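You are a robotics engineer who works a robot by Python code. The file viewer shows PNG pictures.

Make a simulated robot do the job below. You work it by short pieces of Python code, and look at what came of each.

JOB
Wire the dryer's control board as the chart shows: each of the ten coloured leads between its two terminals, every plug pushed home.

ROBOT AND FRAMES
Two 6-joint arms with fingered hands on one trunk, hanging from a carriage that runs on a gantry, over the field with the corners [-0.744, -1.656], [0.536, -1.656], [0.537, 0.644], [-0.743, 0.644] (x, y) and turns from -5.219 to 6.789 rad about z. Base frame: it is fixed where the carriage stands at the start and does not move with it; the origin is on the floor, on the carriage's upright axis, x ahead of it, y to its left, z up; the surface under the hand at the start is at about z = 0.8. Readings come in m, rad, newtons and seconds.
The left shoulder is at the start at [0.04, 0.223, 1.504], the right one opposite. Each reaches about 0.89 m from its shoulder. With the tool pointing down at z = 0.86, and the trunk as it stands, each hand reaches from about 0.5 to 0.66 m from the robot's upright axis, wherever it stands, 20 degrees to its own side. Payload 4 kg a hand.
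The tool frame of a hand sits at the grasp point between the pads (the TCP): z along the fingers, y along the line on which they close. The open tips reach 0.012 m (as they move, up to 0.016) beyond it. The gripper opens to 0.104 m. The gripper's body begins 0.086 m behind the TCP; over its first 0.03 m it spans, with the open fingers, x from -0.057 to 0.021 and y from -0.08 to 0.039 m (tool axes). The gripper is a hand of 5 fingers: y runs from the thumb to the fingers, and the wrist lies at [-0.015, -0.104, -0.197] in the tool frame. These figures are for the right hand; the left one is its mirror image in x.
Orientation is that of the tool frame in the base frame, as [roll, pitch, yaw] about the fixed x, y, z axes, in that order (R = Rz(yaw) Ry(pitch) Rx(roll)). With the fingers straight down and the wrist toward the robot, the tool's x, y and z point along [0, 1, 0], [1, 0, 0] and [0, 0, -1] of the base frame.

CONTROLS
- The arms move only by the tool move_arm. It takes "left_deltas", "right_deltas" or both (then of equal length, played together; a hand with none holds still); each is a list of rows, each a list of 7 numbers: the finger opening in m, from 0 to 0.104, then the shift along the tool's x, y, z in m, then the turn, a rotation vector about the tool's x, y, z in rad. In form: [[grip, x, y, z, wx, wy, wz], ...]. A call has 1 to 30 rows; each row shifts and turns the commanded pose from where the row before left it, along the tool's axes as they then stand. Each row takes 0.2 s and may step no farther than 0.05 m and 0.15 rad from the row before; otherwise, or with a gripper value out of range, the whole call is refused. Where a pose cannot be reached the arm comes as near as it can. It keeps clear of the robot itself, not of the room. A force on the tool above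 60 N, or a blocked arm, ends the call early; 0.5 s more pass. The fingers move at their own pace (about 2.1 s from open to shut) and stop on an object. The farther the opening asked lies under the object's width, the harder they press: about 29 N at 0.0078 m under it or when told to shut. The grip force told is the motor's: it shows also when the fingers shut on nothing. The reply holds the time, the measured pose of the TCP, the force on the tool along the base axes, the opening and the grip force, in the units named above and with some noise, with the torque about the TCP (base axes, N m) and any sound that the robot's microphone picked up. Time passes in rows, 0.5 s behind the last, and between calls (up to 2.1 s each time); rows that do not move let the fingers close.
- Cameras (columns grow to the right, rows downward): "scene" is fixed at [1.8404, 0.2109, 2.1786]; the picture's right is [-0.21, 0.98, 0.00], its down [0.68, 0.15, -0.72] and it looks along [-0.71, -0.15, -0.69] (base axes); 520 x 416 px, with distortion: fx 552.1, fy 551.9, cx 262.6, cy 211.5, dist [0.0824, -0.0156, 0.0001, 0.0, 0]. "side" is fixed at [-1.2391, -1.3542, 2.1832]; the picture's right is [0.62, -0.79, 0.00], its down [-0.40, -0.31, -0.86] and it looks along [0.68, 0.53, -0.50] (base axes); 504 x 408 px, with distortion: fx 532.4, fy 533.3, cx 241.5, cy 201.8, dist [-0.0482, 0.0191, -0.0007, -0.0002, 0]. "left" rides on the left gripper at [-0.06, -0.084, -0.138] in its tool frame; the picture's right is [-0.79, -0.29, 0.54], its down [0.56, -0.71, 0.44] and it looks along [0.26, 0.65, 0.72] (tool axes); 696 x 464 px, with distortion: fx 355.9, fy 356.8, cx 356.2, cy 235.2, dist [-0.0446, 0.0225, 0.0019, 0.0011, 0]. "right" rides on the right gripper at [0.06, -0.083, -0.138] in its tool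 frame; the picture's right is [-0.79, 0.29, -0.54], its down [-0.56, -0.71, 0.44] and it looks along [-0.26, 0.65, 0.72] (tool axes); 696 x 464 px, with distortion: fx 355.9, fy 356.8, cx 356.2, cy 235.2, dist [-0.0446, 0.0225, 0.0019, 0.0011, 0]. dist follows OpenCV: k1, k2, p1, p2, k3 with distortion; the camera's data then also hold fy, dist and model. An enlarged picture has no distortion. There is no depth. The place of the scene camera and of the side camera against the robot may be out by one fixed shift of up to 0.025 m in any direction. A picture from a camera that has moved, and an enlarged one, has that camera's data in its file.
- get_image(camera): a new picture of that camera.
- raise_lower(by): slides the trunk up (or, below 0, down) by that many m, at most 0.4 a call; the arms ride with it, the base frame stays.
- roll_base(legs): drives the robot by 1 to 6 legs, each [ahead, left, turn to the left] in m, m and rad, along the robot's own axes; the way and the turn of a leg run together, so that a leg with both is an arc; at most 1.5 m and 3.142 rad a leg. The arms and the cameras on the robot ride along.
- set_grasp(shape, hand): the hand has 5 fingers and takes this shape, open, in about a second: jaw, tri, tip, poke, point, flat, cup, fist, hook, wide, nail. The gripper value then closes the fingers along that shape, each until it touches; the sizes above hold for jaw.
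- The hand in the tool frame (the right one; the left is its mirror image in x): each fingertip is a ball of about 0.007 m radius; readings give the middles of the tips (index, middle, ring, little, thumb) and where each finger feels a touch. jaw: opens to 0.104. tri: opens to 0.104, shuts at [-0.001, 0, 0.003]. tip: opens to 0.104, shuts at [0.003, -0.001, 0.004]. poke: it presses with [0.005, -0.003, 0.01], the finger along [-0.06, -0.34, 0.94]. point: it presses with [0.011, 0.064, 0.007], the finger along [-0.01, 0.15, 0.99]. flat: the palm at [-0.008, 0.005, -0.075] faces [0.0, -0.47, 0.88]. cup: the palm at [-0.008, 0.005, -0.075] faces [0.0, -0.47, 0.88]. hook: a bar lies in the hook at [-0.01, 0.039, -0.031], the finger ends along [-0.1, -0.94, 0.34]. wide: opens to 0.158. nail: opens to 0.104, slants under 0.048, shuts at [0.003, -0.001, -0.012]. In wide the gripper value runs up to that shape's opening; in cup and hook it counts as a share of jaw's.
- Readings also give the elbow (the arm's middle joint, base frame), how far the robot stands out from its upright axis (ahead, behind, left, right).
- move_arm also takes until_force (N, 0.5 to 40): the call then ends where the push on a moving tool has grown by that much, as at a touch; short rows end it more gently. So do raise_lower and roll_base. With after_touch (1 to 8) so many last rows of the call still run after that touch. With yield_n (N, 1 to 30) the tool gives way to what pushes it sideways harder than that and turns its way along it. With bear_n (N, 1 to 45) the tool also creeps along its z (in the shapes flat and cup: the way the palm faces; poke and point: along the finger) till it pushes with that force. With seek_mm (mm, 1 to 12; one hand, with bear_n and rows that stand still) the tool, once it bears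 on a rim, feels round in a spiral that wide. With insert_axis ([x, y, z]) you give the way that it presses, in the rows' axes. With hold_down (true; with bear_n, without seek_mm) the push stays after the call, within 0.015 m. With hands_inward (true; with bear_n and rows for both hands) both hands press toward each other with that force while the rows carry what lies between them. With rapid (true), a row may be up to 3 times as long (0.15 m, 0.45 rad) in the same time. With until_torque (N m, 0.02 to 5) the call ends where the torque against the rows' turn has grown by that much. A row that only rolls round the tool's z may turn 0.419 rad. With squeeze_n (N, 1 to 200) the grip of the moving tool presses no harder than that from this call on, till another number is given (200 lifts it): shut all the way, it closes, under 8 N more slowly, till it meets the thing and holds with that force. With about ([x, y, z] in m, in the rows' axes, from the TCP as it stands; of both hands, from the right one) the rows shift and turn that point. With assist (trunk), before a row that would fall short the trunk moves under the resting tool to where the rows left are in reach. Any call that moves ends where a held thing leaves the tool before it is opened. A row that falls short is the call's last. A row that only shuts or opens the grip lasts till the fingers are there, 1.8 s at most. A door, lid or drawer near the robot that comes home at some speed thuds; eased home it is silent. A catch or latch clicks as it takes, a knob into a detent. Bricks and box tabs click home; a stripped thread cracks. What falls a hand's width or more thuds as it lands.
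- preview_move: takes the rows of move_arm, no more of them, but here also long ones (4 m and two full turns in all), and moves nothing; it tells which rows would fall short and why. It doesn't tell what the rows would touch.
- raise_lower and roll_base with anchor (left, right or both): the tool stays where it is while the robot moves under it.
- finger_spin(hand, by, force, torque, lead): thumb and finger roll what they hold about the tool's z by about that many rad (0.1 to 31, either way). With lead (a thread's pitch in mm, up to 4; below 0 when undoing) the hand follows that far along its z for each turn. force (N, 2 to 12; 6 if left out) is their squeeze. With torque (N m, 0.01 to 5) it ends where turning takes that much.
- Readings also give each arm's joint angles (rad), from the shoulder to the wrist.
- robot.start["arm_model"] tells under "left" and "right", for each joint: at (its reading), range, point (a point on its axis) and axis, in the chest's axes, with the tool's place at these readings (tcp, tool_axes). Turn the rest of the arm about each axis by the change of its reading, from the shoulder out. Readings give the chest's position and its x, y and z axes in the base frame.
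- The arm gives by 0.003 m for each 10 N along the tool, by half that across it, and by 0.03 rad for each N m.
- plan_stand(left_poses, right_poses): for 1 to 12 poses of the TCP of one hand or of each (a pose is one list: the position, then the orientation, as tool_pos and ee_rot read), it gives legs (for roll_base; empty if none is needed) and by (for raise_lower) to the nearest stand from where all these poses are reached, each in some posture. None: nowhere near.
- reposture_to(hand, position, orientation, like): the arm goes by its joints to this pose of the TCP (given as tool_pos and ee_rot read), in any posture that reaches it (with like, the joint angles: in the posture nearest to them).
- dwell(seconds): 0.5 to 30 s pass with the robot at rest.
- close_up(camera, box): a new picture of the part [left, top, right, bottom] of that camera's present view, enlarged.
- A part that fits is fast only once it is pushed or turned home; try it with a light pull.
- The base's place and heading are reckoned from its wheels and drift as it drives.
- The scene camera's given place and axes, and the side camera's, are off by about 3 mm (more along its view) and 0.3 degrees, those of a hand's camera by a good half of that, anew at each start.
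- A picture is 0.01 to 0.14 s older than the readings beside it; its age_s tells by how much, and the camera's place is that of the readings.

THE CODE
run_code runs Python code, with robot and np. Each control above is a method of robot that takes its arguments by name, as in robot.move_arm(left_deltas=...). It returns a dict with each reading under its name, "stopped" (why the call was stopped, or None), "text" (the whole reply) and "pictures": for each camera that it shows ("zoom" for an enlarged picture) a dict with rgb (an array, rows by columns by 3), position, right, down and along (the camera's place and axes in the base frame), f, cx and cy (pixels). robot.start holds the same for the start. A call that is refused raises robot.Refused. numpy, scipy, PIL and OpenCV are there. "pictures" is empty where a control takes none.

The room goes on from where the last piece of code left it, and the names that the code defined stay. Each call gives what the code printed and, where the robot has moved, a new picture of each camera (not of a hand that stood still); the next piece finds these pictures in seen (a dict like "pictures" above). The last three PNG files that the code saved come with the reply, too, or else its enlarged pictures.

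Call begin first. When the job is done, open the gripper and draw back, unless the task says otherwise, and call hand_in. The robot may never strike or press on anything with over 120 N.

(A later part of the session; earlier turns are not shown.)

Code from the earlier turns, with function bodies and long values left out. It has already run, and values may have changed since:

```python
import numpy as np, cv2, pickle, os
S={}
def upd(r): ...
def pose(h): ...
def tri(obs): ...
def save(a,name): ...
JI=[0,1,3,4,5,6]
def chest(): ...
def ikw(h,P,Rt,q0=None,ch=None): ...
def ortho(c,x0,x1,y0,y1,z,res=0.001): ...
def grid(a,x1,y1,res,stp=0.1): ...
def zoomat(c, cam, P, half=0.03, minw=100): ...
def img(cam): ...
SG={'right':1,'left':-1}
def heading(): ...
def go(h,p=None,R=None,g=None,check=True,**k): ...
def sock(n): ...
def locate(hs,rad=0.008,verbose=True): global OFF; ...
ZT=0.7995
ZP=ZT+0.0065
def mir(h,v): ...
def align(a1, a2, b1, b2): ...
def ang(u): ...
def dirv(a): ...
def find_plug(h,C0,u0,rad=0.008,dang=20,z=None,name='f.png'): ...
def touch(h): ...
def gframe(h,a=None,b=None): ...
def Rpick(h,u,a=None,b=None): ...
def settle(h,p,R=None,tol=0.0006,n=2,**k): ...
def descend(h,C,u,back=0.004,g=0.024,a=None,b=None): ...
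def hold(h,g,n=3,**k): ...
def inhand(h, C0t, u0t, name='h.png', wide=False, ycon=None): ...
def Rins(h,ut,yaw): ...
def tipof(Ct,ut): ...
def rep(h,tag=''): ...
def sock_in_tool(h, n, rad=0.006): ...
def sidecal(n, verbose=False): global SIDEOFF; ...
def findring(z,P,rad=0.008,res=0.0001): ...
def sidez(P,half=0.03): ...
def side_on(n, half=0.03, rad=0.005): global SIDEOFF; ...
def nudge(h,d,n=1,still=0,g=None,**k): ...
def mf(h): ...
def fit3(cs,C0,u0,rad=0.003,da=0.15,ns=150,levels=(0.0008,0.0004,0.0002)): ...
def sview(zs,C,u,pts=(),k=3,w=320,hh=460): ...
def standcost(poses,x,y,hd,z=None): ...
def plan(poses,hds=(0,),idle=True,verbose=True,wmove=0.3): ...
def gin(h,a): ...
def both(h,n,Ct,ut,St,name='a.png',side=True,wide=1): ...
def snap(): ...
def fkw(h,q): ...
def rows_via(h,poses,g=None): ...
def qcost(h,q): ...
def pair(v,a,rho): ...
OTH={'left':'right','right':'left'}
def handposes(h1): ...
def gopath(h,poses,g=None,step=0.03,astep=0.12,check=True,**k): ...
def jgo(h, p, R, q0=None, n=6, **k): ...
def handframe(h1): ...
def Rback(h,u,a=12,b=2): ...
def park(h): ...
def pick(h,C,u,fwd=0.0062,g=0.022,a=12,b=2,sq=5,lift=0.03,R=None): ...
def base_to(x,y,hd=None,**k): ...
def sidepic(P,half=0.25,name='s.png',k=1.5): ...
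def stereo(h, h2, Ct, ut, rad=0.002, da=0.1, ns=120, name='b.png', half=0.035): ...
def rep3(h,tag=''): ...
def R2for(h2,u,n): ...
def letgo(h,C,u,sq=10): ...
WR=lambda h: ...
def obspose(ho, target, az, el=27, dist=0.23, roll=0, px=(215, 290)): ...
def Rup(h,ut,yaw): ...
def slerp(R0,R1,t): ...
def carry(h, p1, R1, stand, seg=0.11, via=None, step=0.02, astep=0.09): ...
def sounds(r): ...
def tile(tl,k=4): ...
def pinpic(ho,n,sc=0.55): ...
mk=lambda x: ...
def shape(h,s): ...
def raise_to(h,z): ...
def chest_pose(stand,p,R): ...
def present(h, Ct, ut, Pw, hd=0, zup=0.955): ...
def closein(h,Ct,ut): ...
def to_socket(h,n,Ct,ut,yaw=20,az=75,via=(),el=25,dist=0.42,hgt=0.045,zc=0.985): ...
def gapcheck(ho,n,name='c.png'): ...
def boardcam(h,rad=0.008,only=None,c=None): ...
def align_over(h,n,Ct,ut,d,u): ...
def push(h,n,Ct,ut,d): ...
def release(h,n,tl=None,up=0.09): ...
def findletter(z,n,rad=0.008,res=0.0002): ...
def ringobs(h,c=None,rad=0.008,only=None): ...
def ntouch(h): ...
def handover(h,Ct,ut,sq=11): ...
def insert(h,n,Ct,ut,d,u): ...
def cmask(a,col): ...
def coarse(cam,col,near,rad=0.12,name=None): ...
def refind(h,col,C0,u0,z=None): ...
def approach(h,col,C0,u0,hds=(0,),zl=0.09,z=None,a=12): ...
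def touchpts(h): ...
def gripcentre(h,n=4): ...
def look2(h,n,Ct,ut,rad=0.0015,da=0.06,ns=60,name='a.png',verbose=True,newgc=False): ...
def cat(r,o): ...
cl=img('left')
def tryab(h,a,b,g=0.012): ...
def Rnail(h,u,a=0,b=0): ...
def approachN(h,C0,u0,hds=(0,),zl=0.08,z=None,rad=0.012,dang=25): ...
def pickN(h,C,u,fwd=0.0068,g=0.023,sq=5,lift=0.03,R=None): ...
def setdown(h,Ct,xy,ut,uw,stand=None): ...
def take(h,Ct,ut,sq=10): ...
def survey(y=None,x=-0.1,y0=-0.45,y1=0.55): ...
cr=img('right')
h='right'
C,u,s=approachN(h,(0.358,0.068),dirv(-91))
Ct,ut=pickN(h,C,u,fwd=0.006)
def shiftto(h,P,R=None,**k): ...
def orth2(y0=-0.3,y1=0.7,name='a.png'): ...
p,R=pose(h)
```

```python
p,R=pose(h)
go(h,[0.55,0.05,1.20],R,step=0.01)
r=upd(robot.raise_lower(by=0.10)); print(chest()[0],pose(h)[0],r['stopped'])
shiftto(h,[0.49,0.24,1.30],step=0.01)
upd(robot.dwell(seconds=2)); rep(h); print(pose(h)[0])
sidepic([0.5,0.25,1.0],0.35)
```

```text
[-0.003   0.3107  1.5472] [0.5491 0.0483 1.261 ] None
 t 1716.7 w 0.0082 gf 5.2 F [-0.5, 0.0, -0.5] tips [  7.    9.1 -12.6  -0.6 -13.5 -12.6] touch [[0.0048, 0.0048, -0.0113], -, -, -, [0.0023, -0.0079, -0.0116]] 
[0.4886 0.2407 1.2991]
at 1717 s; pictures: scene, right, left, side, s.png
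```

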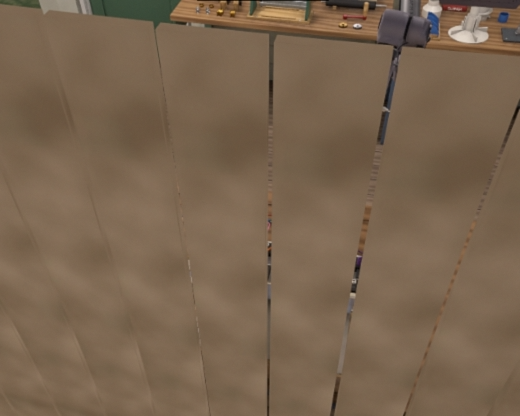

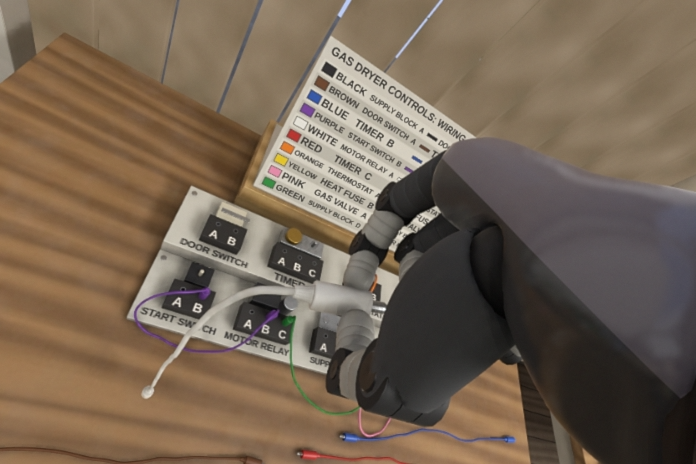

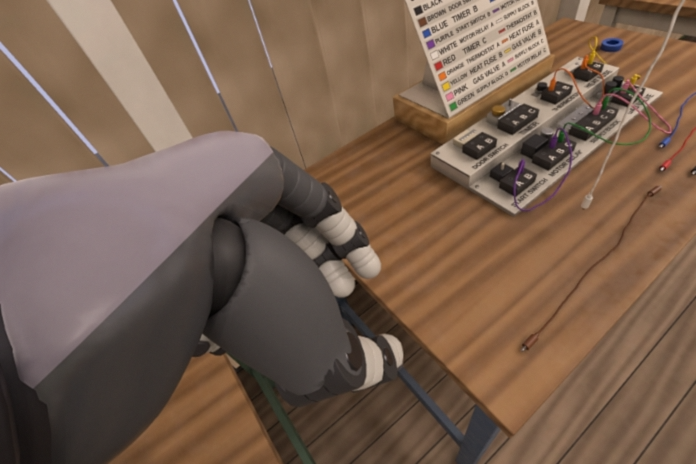

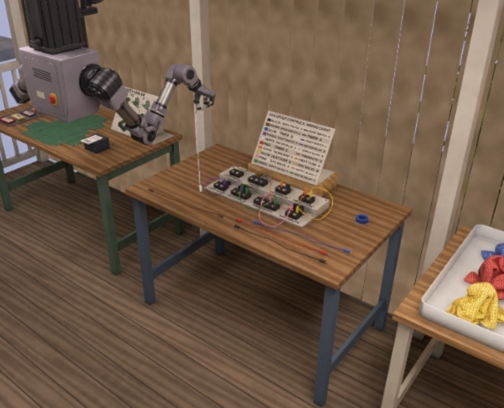

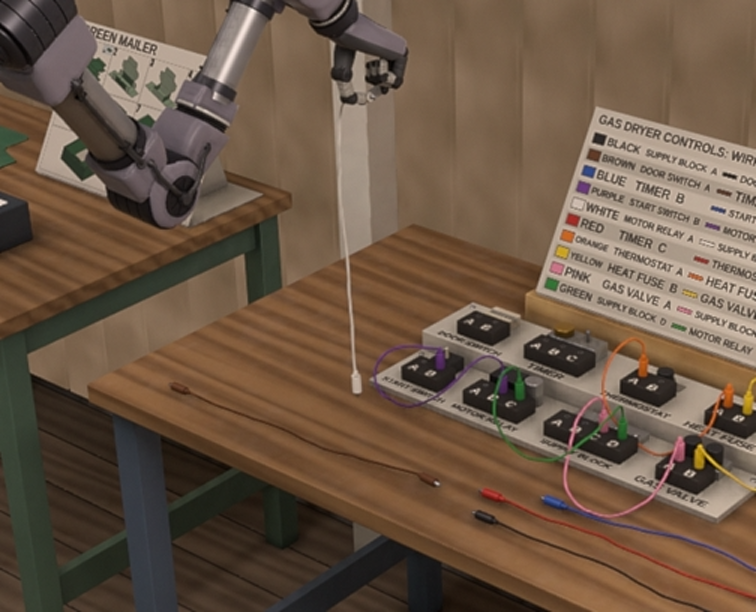

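```python
T,e=tri([(seen['right'],(147,392)),(seen['left'],(587,201))]); print(T,e,pose(h)[0])
p,R=pose(h); off=T-p; print(off)
tgt=np.array([0.485,0.30]); dz=T[2]-0.022-ZT
go(h,[tgt[0]-off[0],tgt[1]-off[1],p[2]],R,step=0.006); upd(robot.dwell(seconds=1.5))
p0=pose(h)[0]; z0=p0[2]-dz
gopath(h,[(np.array([p0[0],p0[1]-0.01,z0+0.003]),R),(np.array([p0[0],p0[1]-0.07,z0-0.02]),R),(np.array([p0[0],p0[1]-0.14,z0-0.05]),R)],step=0.008)
print(pose(h)[0]); orth2()
```

```text
[0.488  0.2856 0.8691] [0.0003 0.0003] [0.4886 0.2407 1.2991]
[-0.0006  0.0449 -0.43  ]
[0.4866 0.1145 1.2021]
at 1729 s; pictures: scene, right, side, a.png
```

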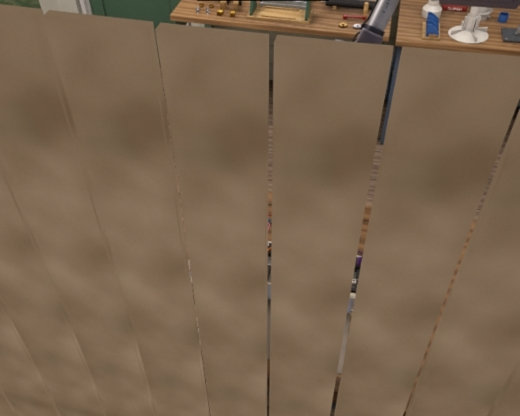

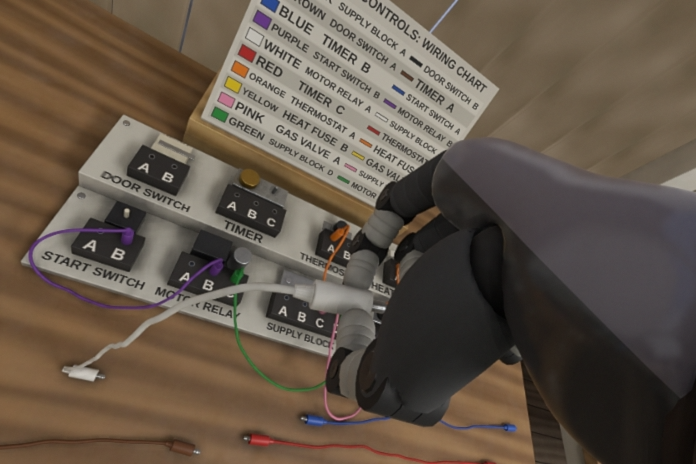

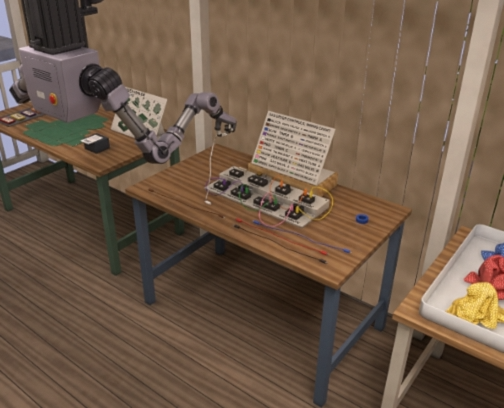

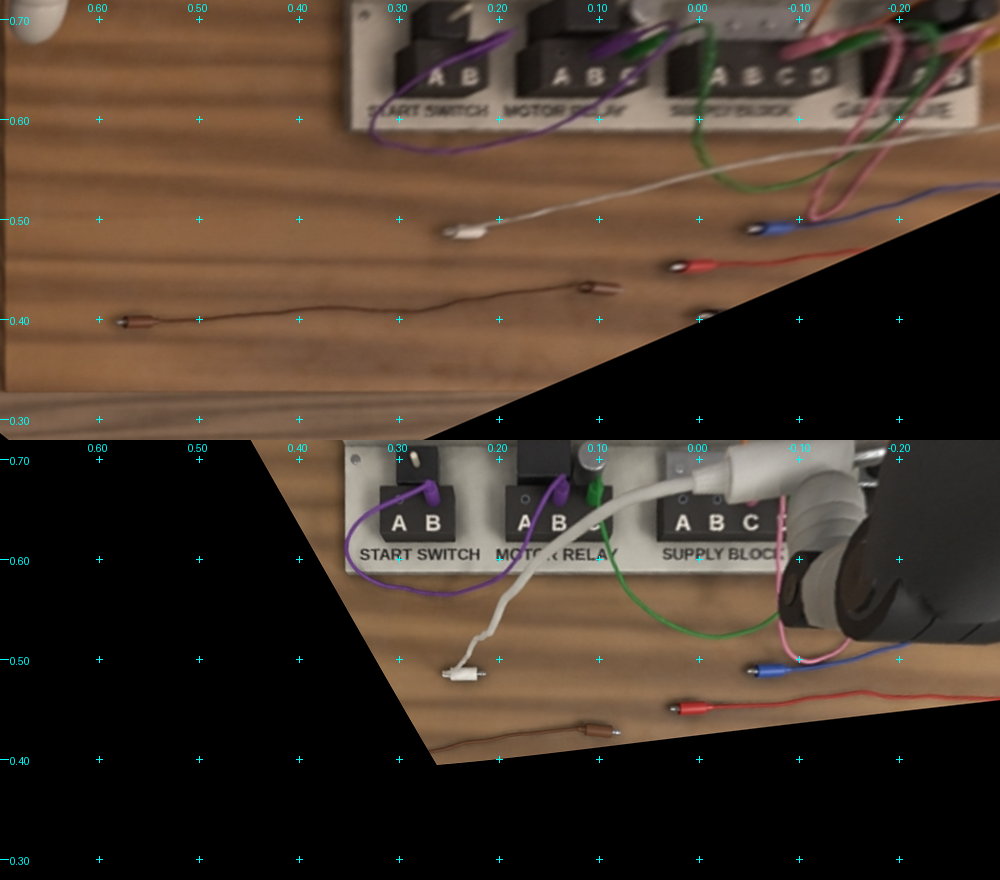

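```python
gopath(h,[(np.array([p0[0],0.19,z0]),R),(np.array([p0[0],0.22,z0+0.02]),R)],step=0.008)
shiftto(h,[p0[0],0.36,z0+0.02],step=0.008); upd(robot.dwell(seconds=3))
p1=pose(h)[0]; print(p1)
gopath(h,[(np.array([p0[0],0.33,z0+0.008]),R),(np.array([p0[0],0.22,z0-0.016]),R)],step=0.005)
c=img('right'); save(zoomat(c,'right',np.array([0.487,0.31,0.82]),0.07)['rgb'],'b.png')
c=img('left'); save(zoomat(c,'left',np.array([0.487,0.31,0.82]),0.07)['rgb'],'c.png')
```

```text
[0.4853 0.3611 1.2723]
at 1752 s; pictures: scene, right, left, side, b.png, c.png
```

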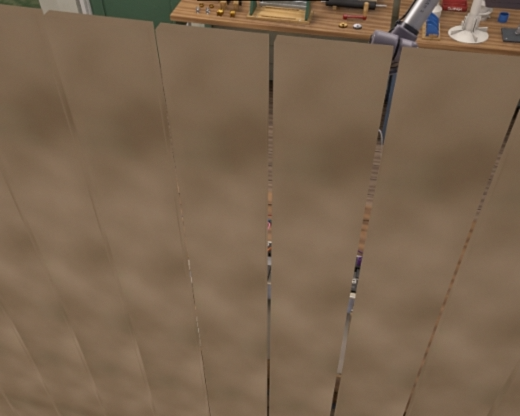

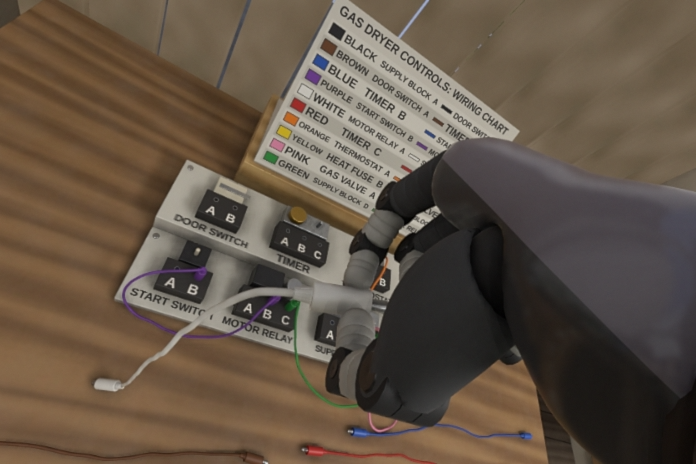

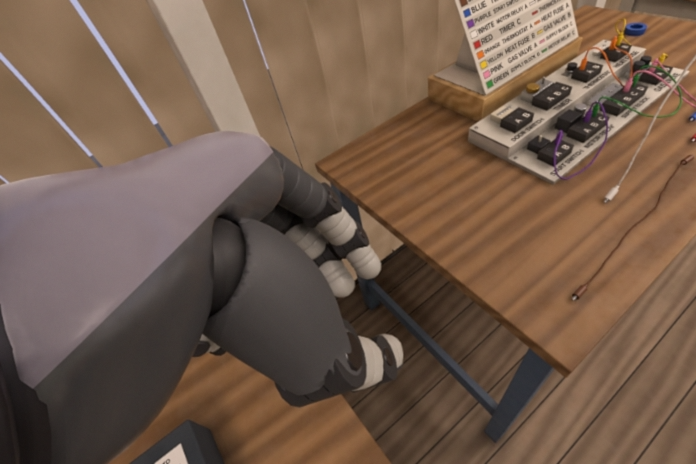

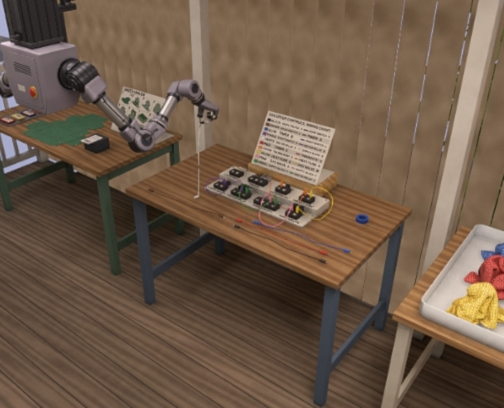

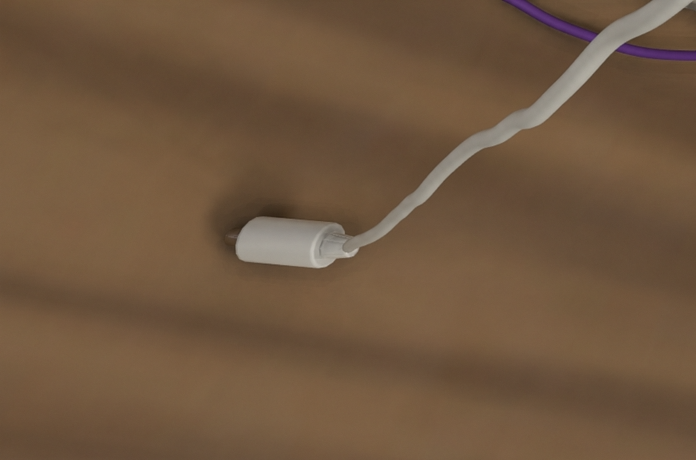

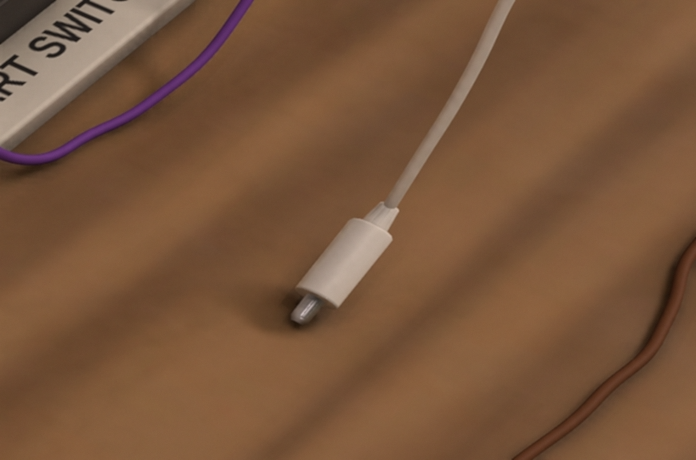

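```python
shiftto(h,[0.485,0.13,1.195],step=0.01)
upd(robot.raise_lower(by=-0.05)); shiftto(h,[0.485,0.05,pose(h)[0][2]-0.01],step=0.01)
upd(robot.raise_lower(by=-0.07)); shiftto(h,[0.485,-0.02,pose(h)[0][2]-0.01],step=0.01)
upd(robot.raise_lower(by=float(1.355-chest()[0][2]))); print(chest()[0],pose(h)[0])
Ct,ut=present(h,Ct,ut,(0.47,-0.07))
```

```text
[-0.0613  0.4032  1.3554] [ 0.4861 -0.0202  0.9836]
presented t 1787.5 w 0.0084 gf 5.2 F [0.1, 0.5, 0.0] tips [  6.8   8.7 -12.7   1.  -14.4 -13.8] touch [[0.0046, 0.0046, -0.0121], -, -, -, [0.0017, -0.0076, -0.0126]] 
stereo Ct [ 8.9 -3.7 -8.3] ut [-0.894  0.26  -0.366] cam2 shift 0.7 score 0.36
at 1792 s; pictures: scene, right, left, side, a.png
```

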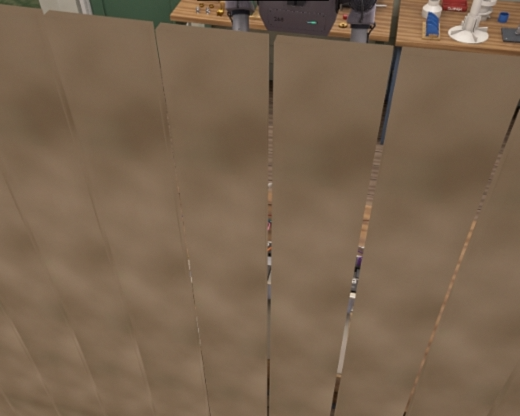

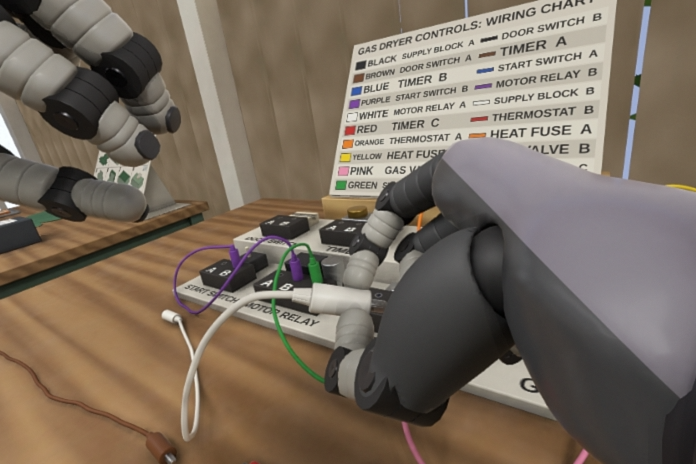

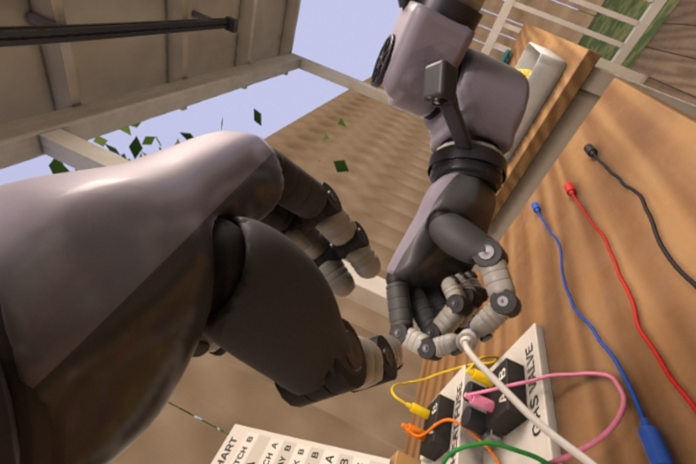

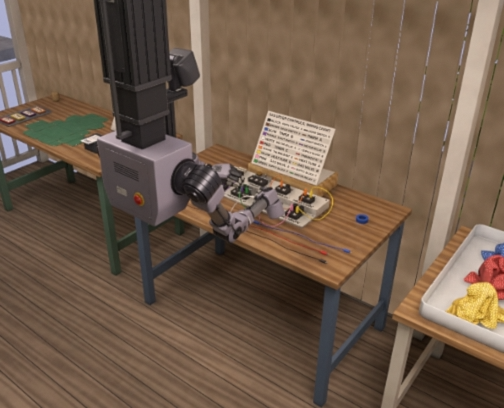

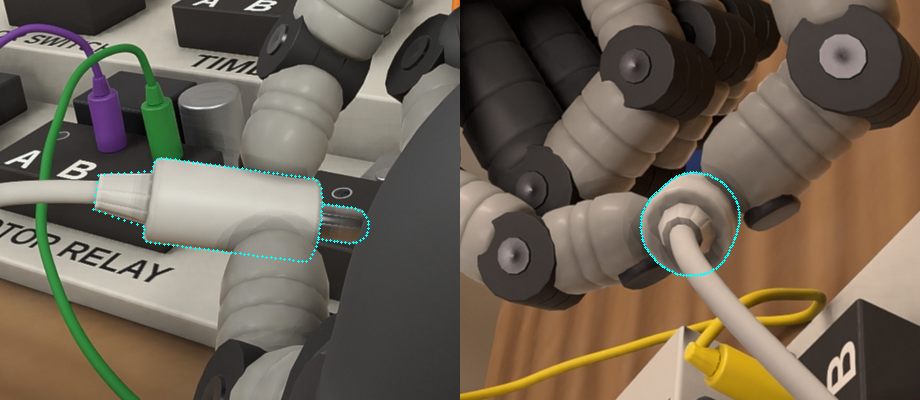

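```python
Ct,ut=present(h,Ct,ut,(0.47,-0.07))
Ct,ut=handover(h,Ct,ut); h='left'
```

```text
presented t 1794.9 w 0.0081 gf 5.4 F [0.4, -0.4, 0.6] tips [  7.5   8.3 -12.5   0.7 -13.5 -12.5] touch [[0.0047, 0.004, -0.0113], -, -, -, [0.0024, -0.0078, -0.0117]] 
stereo Ct [ 8.2 -3.7 -7.6] ut [-0.875  0.294 -0.386] cam2 shift -0.1 score 0.34
stereo Ct [ 8.3 -4.1 -7.9] ut [-0.876  0.312 -0.368] cam2 shift -1.0 score 0.32
pinch ahead 5.4, take behind 9.0 w 0.0081
in [ 0.1  0.5 -0.5] None
shut t 1808.4 w 0.0048 gf 7.6 F [-0.2, -0.2, -0.3] tips [ -6.3   5.6   4.    9.8   8.5   4.9   0.1 -12.9   3.2] touch [[-0.0031, 0.0027, 0.0051], [0.0073, 0.0041, 0.0036], -, -, [0.0015, -0.0064, 0.0027]] 
held t 1813.2 w 0.0037 gf 11.0 F [-0.5, 0.6, 0.0] tips [ -6.3   5.6   4.    9.8   8.5   4.9  -0.7 -11.5   3. ] touch [[-0.0013, 0.0043, 0.0037], [0.0069, 0.0037, 0.0039], -, -, [0.0002, -0.0071, 0.0019]] 
stereo Ct [ 1.3 -0.2 12.7] ut [ 0.018 -0.004  1.   ] cam2 shift 0.2 score 0.23
at 1814 s; pictures: scene, right, left, side, a.png, b.png
```

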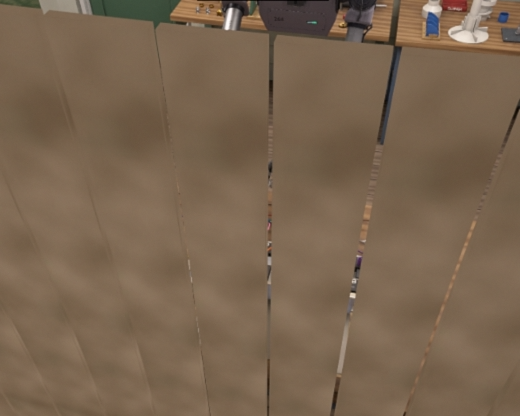

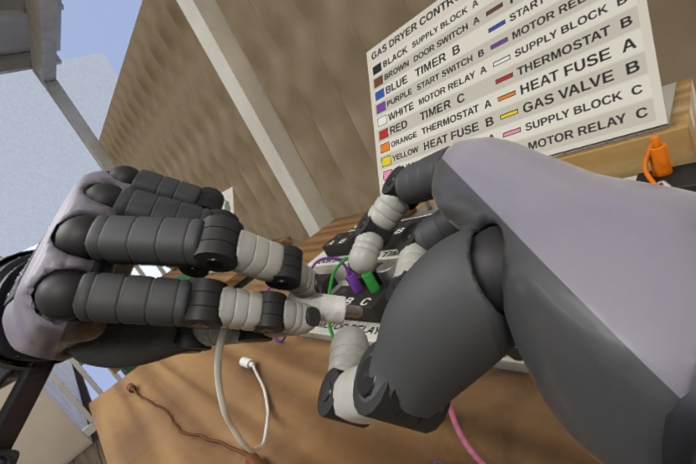

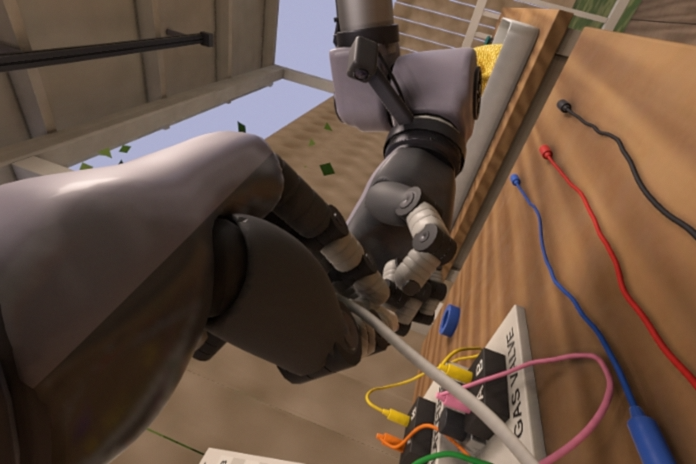

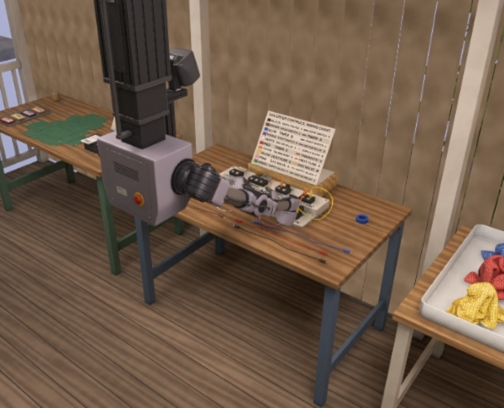

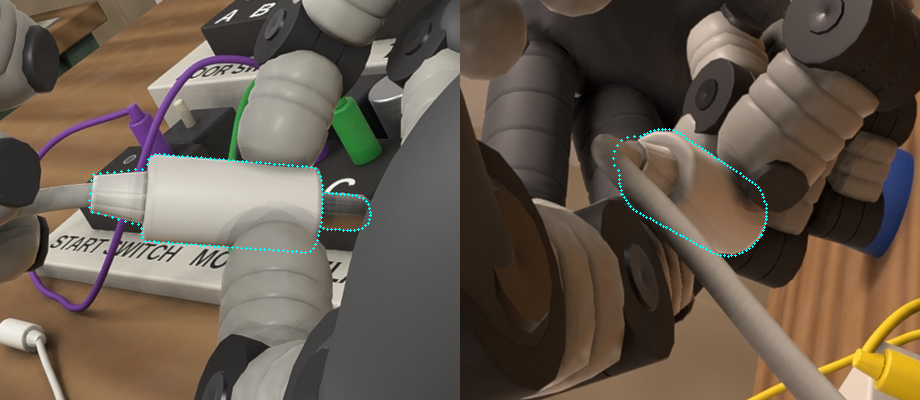

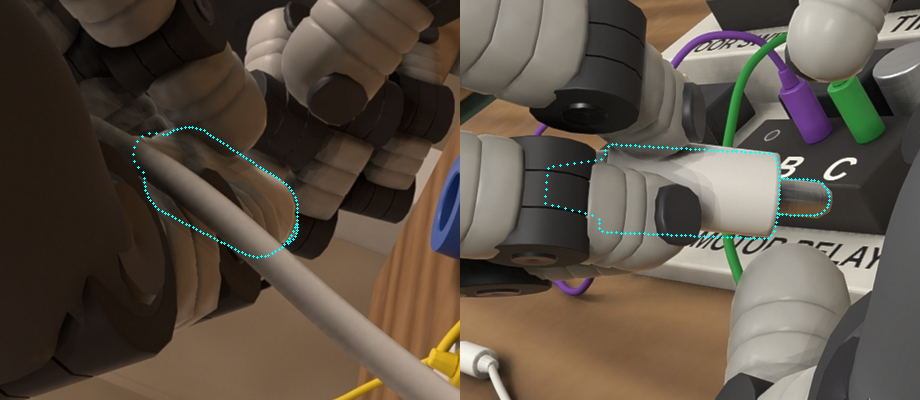

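```python
Ct,ut,d,u=to_socket(h,'SupB',Ct,ut,yaw=12,az=56,el=24,via=[(0.54,-0.03,1.0)])
```

```text
Traceback (most recent call last):
  File "code141", line 1, in <module>
    Ct,ut,d,u=to_socket(h,'SupB',Ct,ut,yaw=12,az=56,el=24,via=[(0.54,-0.03,1.0)])
              ~~~~~~~~~^^^^^^^^^^^^^^^^^^^^^^^^^^^^^^^^^^^^^^^^^^^^^^^^^^^^^^^^^^
RuntimeError: no ik
at 1814 s; pictures: none, as the robot has not moved
```

```python
def tryplan(h,n,ut,Ct,yaw,az,el,dist=0.42):
    ho=OTH[h]; T=sock(n); s=SG[ho]
    po,Ro=obspose(ho,T+[0,0,0.01],az*s,el,dist,roll=10); Ri=Rup(h,ut,-s*yaw); pi=T+[0,0,0.045]-Ri@tipof(Ct,ut)
    stand=plan([(h,pi,Ri),(ho,po,Ro)],wmove=0,verbose=False); c,qs=standcost([(h,pi,Ri),(ho,po,Ro)],*stand)
    print(yaw,az,el,np.round(stand,2),'cost %.2f'%c,[q[JI].round(2) for q in qs],po.round(2))
for a in [(12,56,24),(15,58,28),(20,58,26),(18,62,26)]: tryplan(h,'SupB',ut,Ct,*a)
print(S['right_joint angles'])
```

```text
12 56 24 [-0.07 -0.2   0.  ] cost 0.60 [array([ 0.81, -0.09,  0.8 ,  0.07, -0.97, -0.18]), array([ 0.38, -0.07,  1.31,  1.11, -0.87, -0.49])] [ 0.56 -0.24  0.93]
15 58 28 [-0.07 -0.2   0.  ] cost 0.64 [array([ 0.82, -0.08,  0.79,  0.11, -0.98, -0.24]), array([ 0.44, -0.08,  1.31,  0.99, -0.95, -0.41])] [ 0.57 -0.24  0.95]
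20 58 26 [-0.07 -0.19  0.  ] cost 0.42 [array([ 0.82, -0.07,  0.79,  0.18, -1.  , -0.35]), array([ 0.42, -0.05,  1.29,  1.08, -0.92, -0.46])] [ 0.57 -0.24  0.94]
18 62 26 [-0.05 -0.21  0.  ] cost 0.30 [array([ 0.74, -0.06,  0.95,  0.17, -1.07, -0.32]), array([ 0.47, -0.05,  1.23,  1.13, -0.98, -0.52])] [ 0.58 -0.24  0.94]
[0.867, -0.016, 0.0, 0.353, 1.677, -1.079, -0.812]
at 1814 s; pictures: none, as the robot has not moved
```

```python
src='''
def jgo(h,p,R,q0=None,n=6,**k):
    qc=np.array(S[h+'_joint angles'])
    for seed in ([] if q0 is None else [q0])+[[0.1,0.3,0,1.5,0,-1,0],qc,[0.4,0,0,1.3,1.0,-0.9,-0.45]]:
        q,ok=ikw(h,p,R,seed)
        if ok: break
    if not ok: raise RuntimeError('no ik')
    ps=[fkw(h,qc+(q-qc)*t) for t in np.arange(1,n)/n]+[(np.array(p),R)]
    zmin=min(x[0][2] for x in ps); lo=min(pose(h)[0][2],p[2])
    if zmin<lo-0.02: ps=[(np.r_[a[:2],max(a[2],lo-0.01)],b) for a,b in ps]
    return gopath(h,ps,**k)
'''
exec(src); open('lib41.py','w').write(src)
Ct,ut,d,u=to_socket(h,'SupB',Ct,ut,yaw=18,az=60,el=26,via=[(0.54,-0.03,1.0)])
```

```text
t 1831.5 w 0.0038 gf 11.2 F [0.0, 0.4, 0.3] tips [ -6.3   5.6   4.    9.8   8.5   4.9  -0.8 -10.7   2.9] touch [[-0.0019, 0.0041, 0.0035], [0.0066, 0.0046, 0.0044], -, -, [0.0013, -0.0058, 0.003]] 
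locate 11 OFF mm/mrad [-0.5585 -0.1822 -0.5169  1.0186] rms 0.1
grip centre [ 2.3 -0.1  3.6]
look 10 11 axis [-0.052 -0.067] tip->socket [  1.1  -0.8 -46.6] Ct [ 2.1 -0.2 11.2] score 0.22 pen 0.001
at 1834 s; pictures: scene, right, left, side, a.png
```

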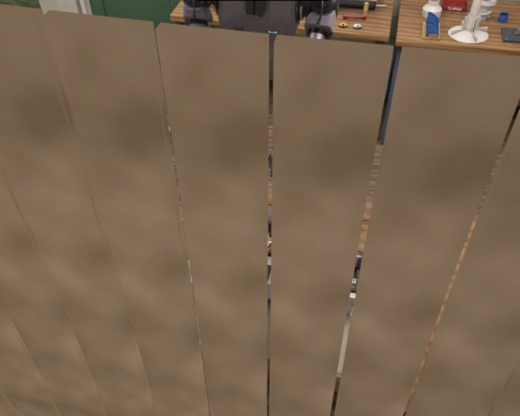

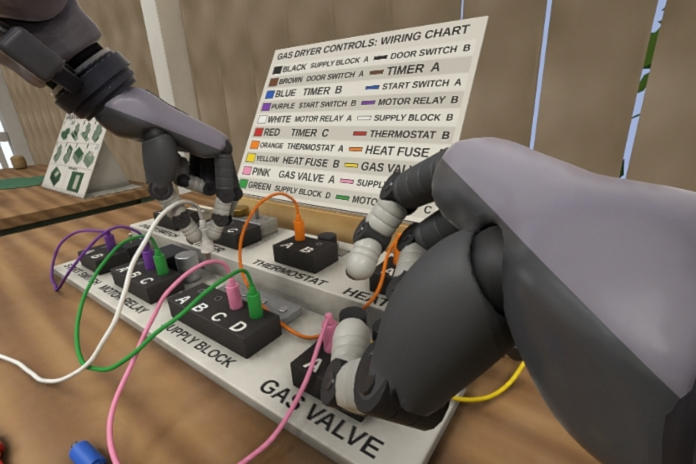

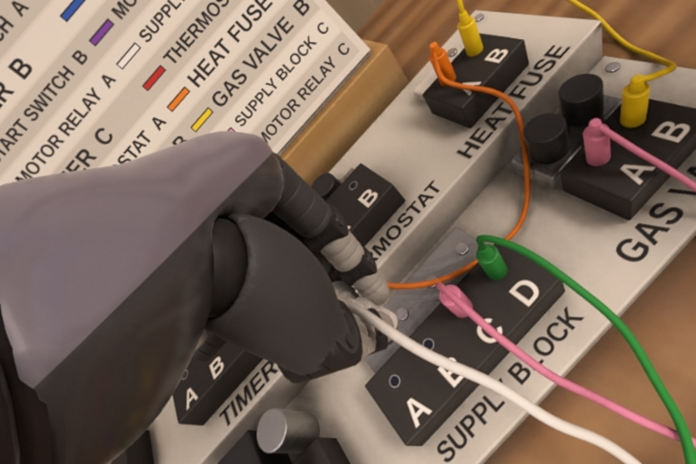

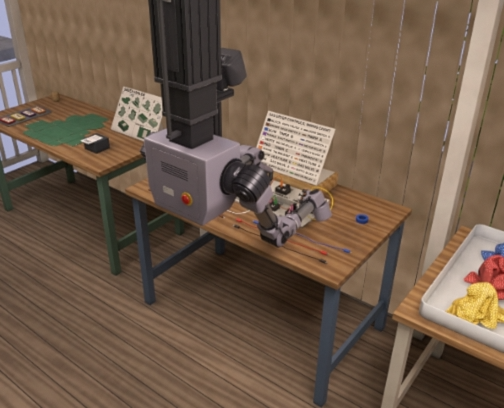

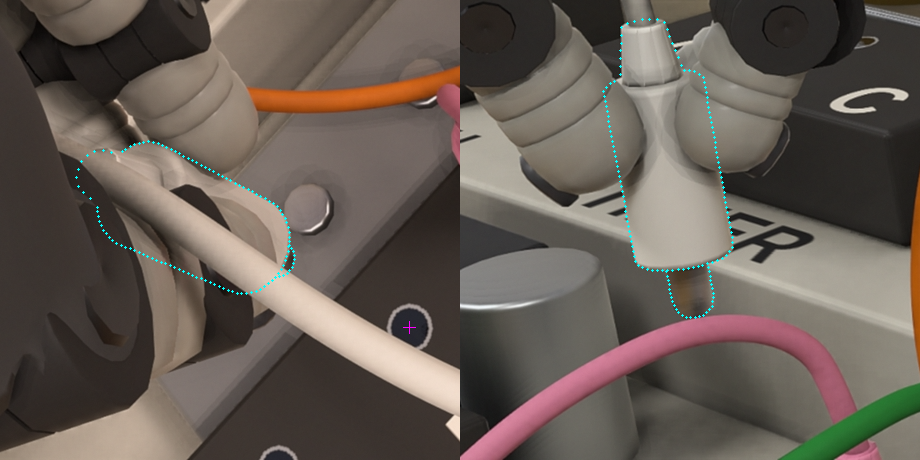

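```python
Ct,ut,d,u=align_over(h,'SupB',Ct,ut,d,u)
```

```text
look 7 12 axis [-0.006 -0.004] tip->socket [  1.2   0.5 -20.1] Ct [ 2.2 -0.3 11.1] score 0.23 pen 0.001
look 5 13 axis [-0.009 -0.009] tip->socket [-0.   0.5 -6.4] Ct [ 2.1 -0.4 10.9] score 0.19 pen 0.000
at 1837 s; pictures: scene, left, side, a.png
```

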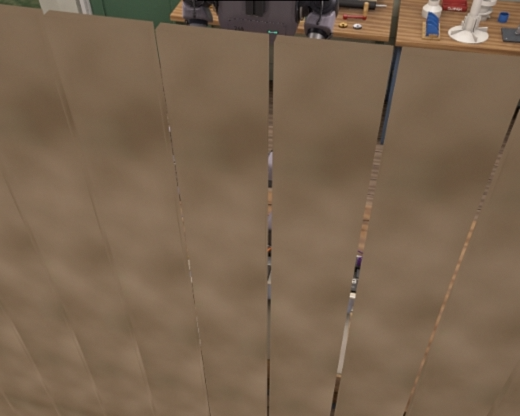

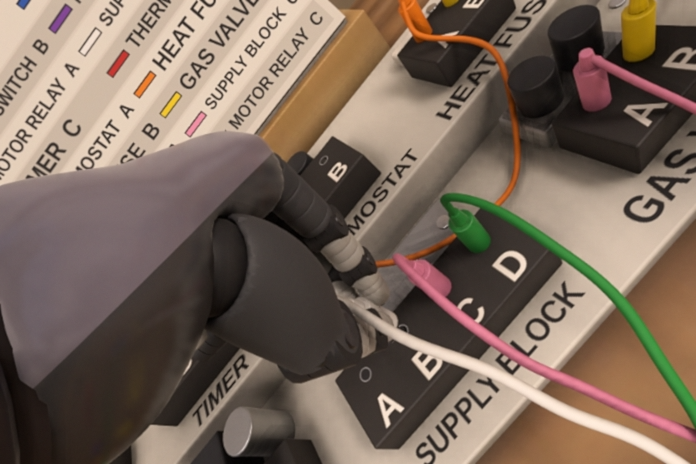

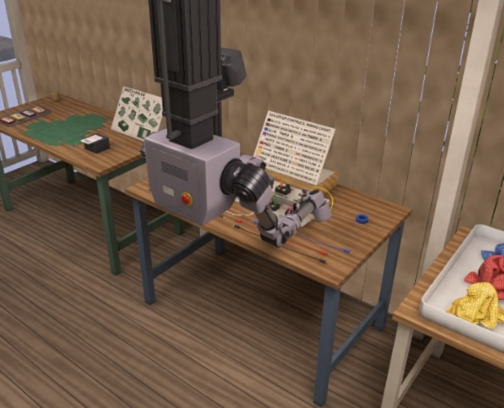

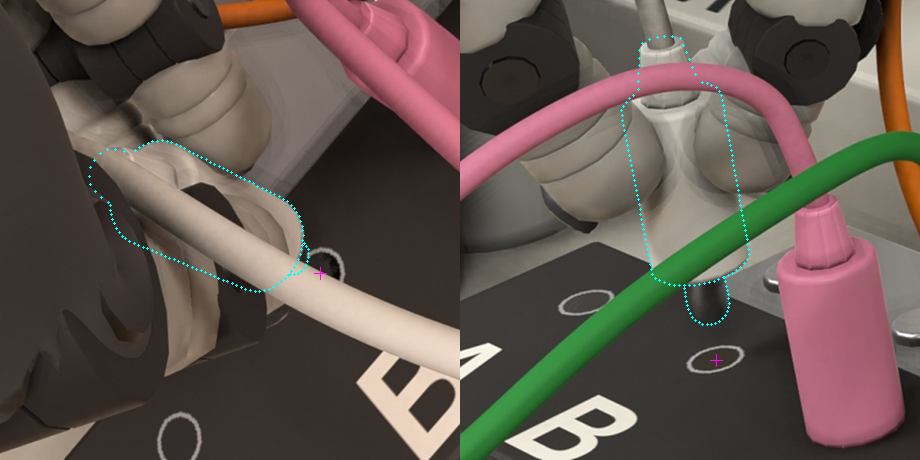

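```python
Ct,ut,tl=push(h,'SupB',Ct,ut,d); release(h,'SupB',tl)
```

```text
look 5 13 axis [-0.073 -0.011] tip->socket [0.5 0.6 2.5] Ct [ 2.1 -0.8 10.4] score 0.23 pen 0.002
   F [-0.64 -0.33  4.14]
look 5 12 axis [-0.067 -0.006] tip->socket [0.6 0.7 4.2] Ct [ 2.3 -0.7 10. ] score 0.23 pen 0.001
   F [-0.61 -0.31  8.01]
Fz 1.6 2.3 3.0 4.1 3.2 5.0 6.2 6.7 8.0 7.5 9.1 10.1 11.0 9.4 SNAP F [-0.27 -0.25  9.36]
seated at [-2.77  0.78 12.45]
eased [3.04 1.18 1.22]
gap -0.3 mm, lean 0.4 deg, score 0.32, rings 15
at 1863 s; pictures: scene, left, side, a.png, b.png
```

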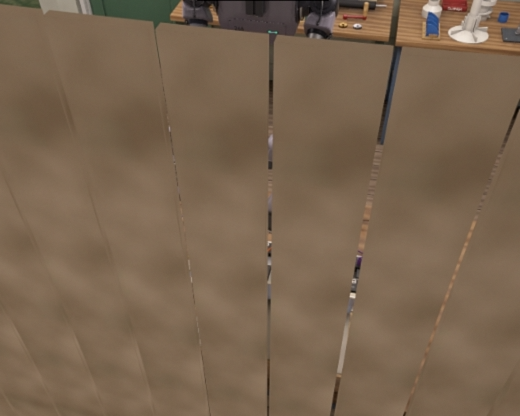

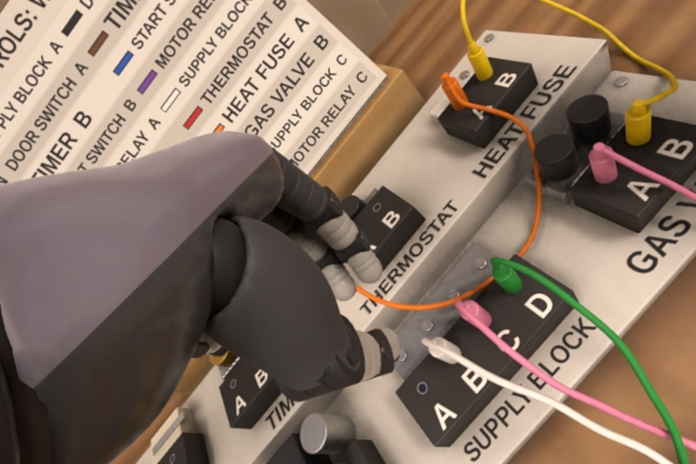

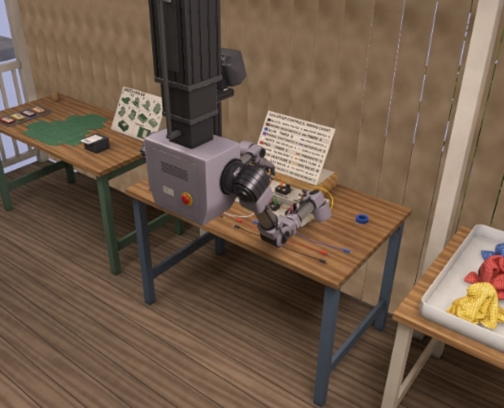

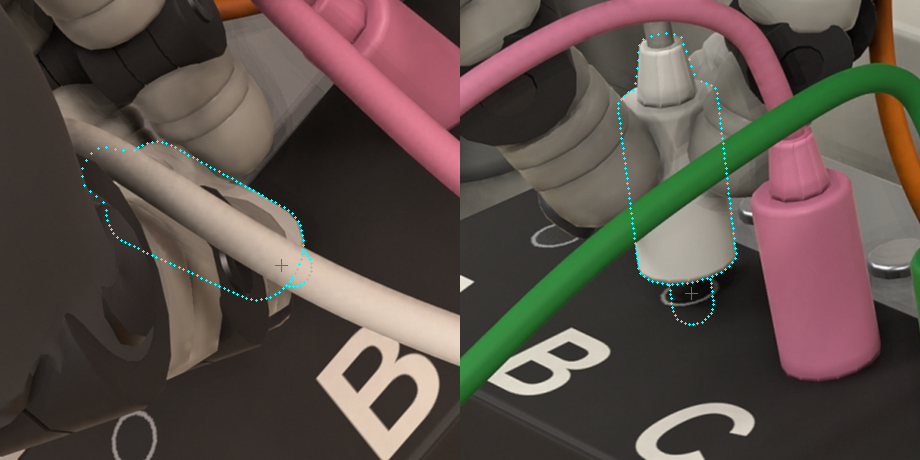

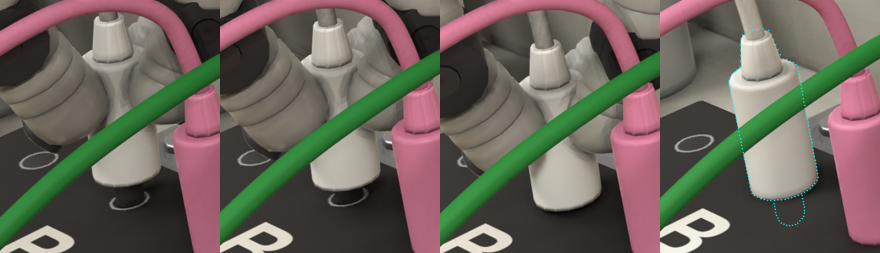

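```python
survey(0.2,-0.1,y0=-0.3,y1=0.7)
```

```text
at 1875 s; pictures: scene, right, left, side, a.png
```

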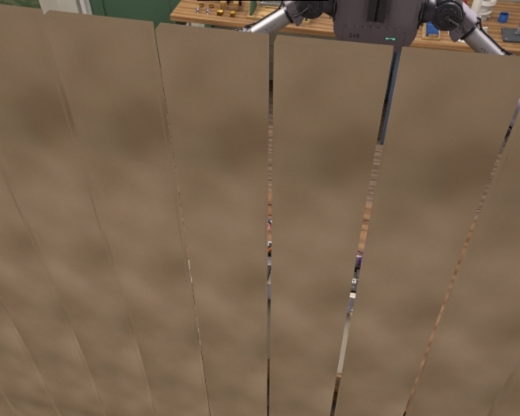

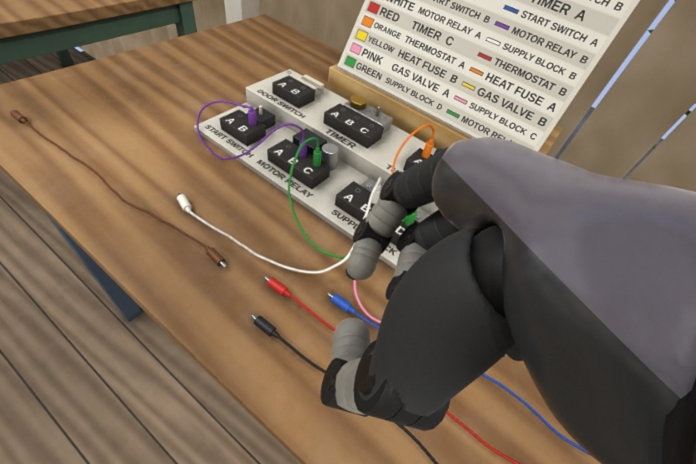

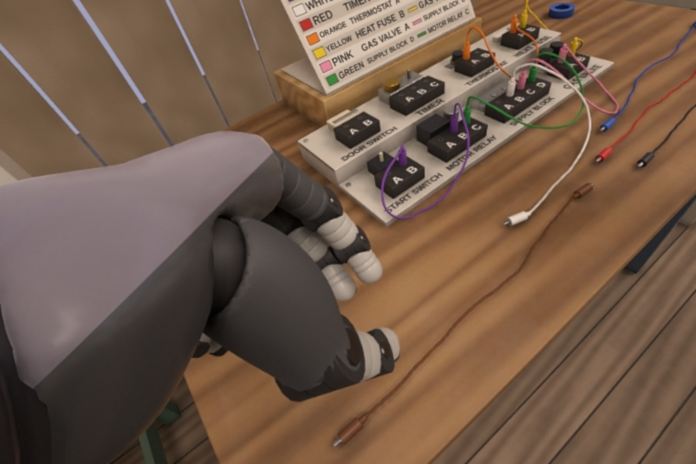

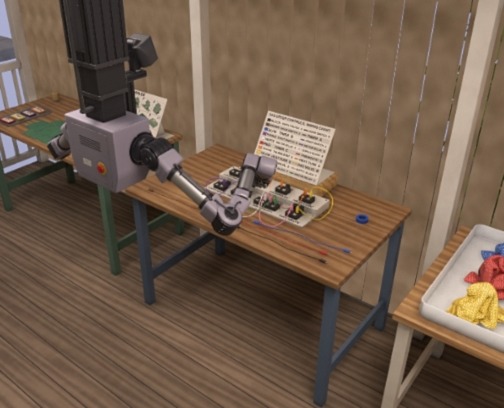

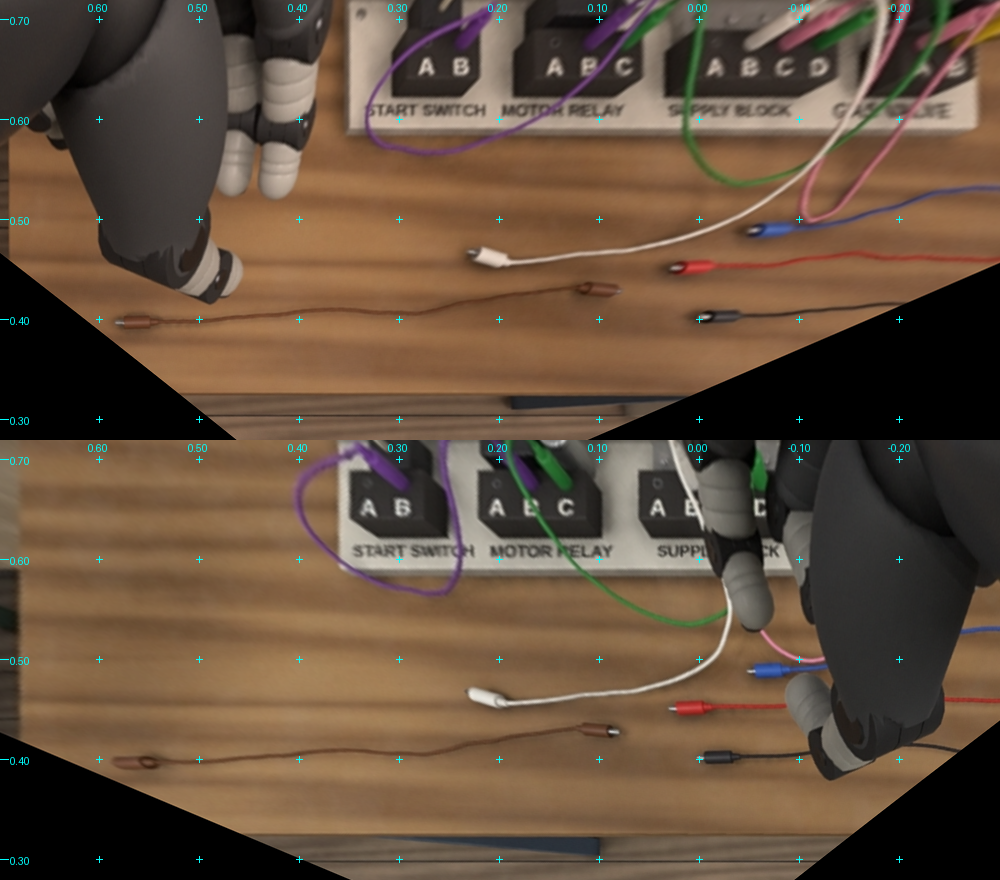

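```python
h='left'
C,u,s=approachN(h,(0.463,0.213),dirv(73))
assert s>0.37
Ct,ut=pickN(h,C,u,fwd=0.006)
p,R=pose(h); go(h,[p[0]-0.02,p[1]-0.03,0.94],R,step=0.012)
Ct,ut=present(h,Ct,ut,(0.40,-0.04))
```

```text
stand [-0.09 -0.14  0.  ]
plug [0.462  0.2121 0.806 ] ang 73.2 score 0.45
down: off [-1.   1.6 -0.1] touch [[-0.0098, 0.0151, -0.0049], -, -, -, -] stop False
shut t 1898.4 w 0.0099 gf 5.3 F [-0.9, -0.3, 2.9] tips [ -7.1   8.6 -12.3  -0.7 -14.1 -13.8] touch [[-0.0065, 0.0056, -0.0111], -, -, -, [-0.0033, -0.0078, -0.0098]] 
Ct [-10.8  -1.9 -12.7]
lift t 1899.9 w 0.0091 gf 4.9 F [0.3, -0.1, 0.4] tips [ -7.1   8.6 -12.3  -0.5 -13.9 -13. ] touch [[-0.0044, 0.0044, -0.0121], -, -, -, [-0.0023, -0.0081, -0.0119]] 
presented t 1912.0 w 0.0091 gf 4.9 F [-0.4, -0.2, -0.4] tips [ -6.1   9.4 -13.3  -0.9 -14.4 -12.6] touch [[-0.0045, 0.0034, -0.0116], -, -, -, [-0.002, -0.0081, -0.0122]] 
stereo Ct [-10.   -3.4 -12.3] ut [ 0.967  0.253 -0.013] cam2 shift 0.3 score 0.33
at 1916 s; pictures: scene, right, left, side, f.png, a.png
```

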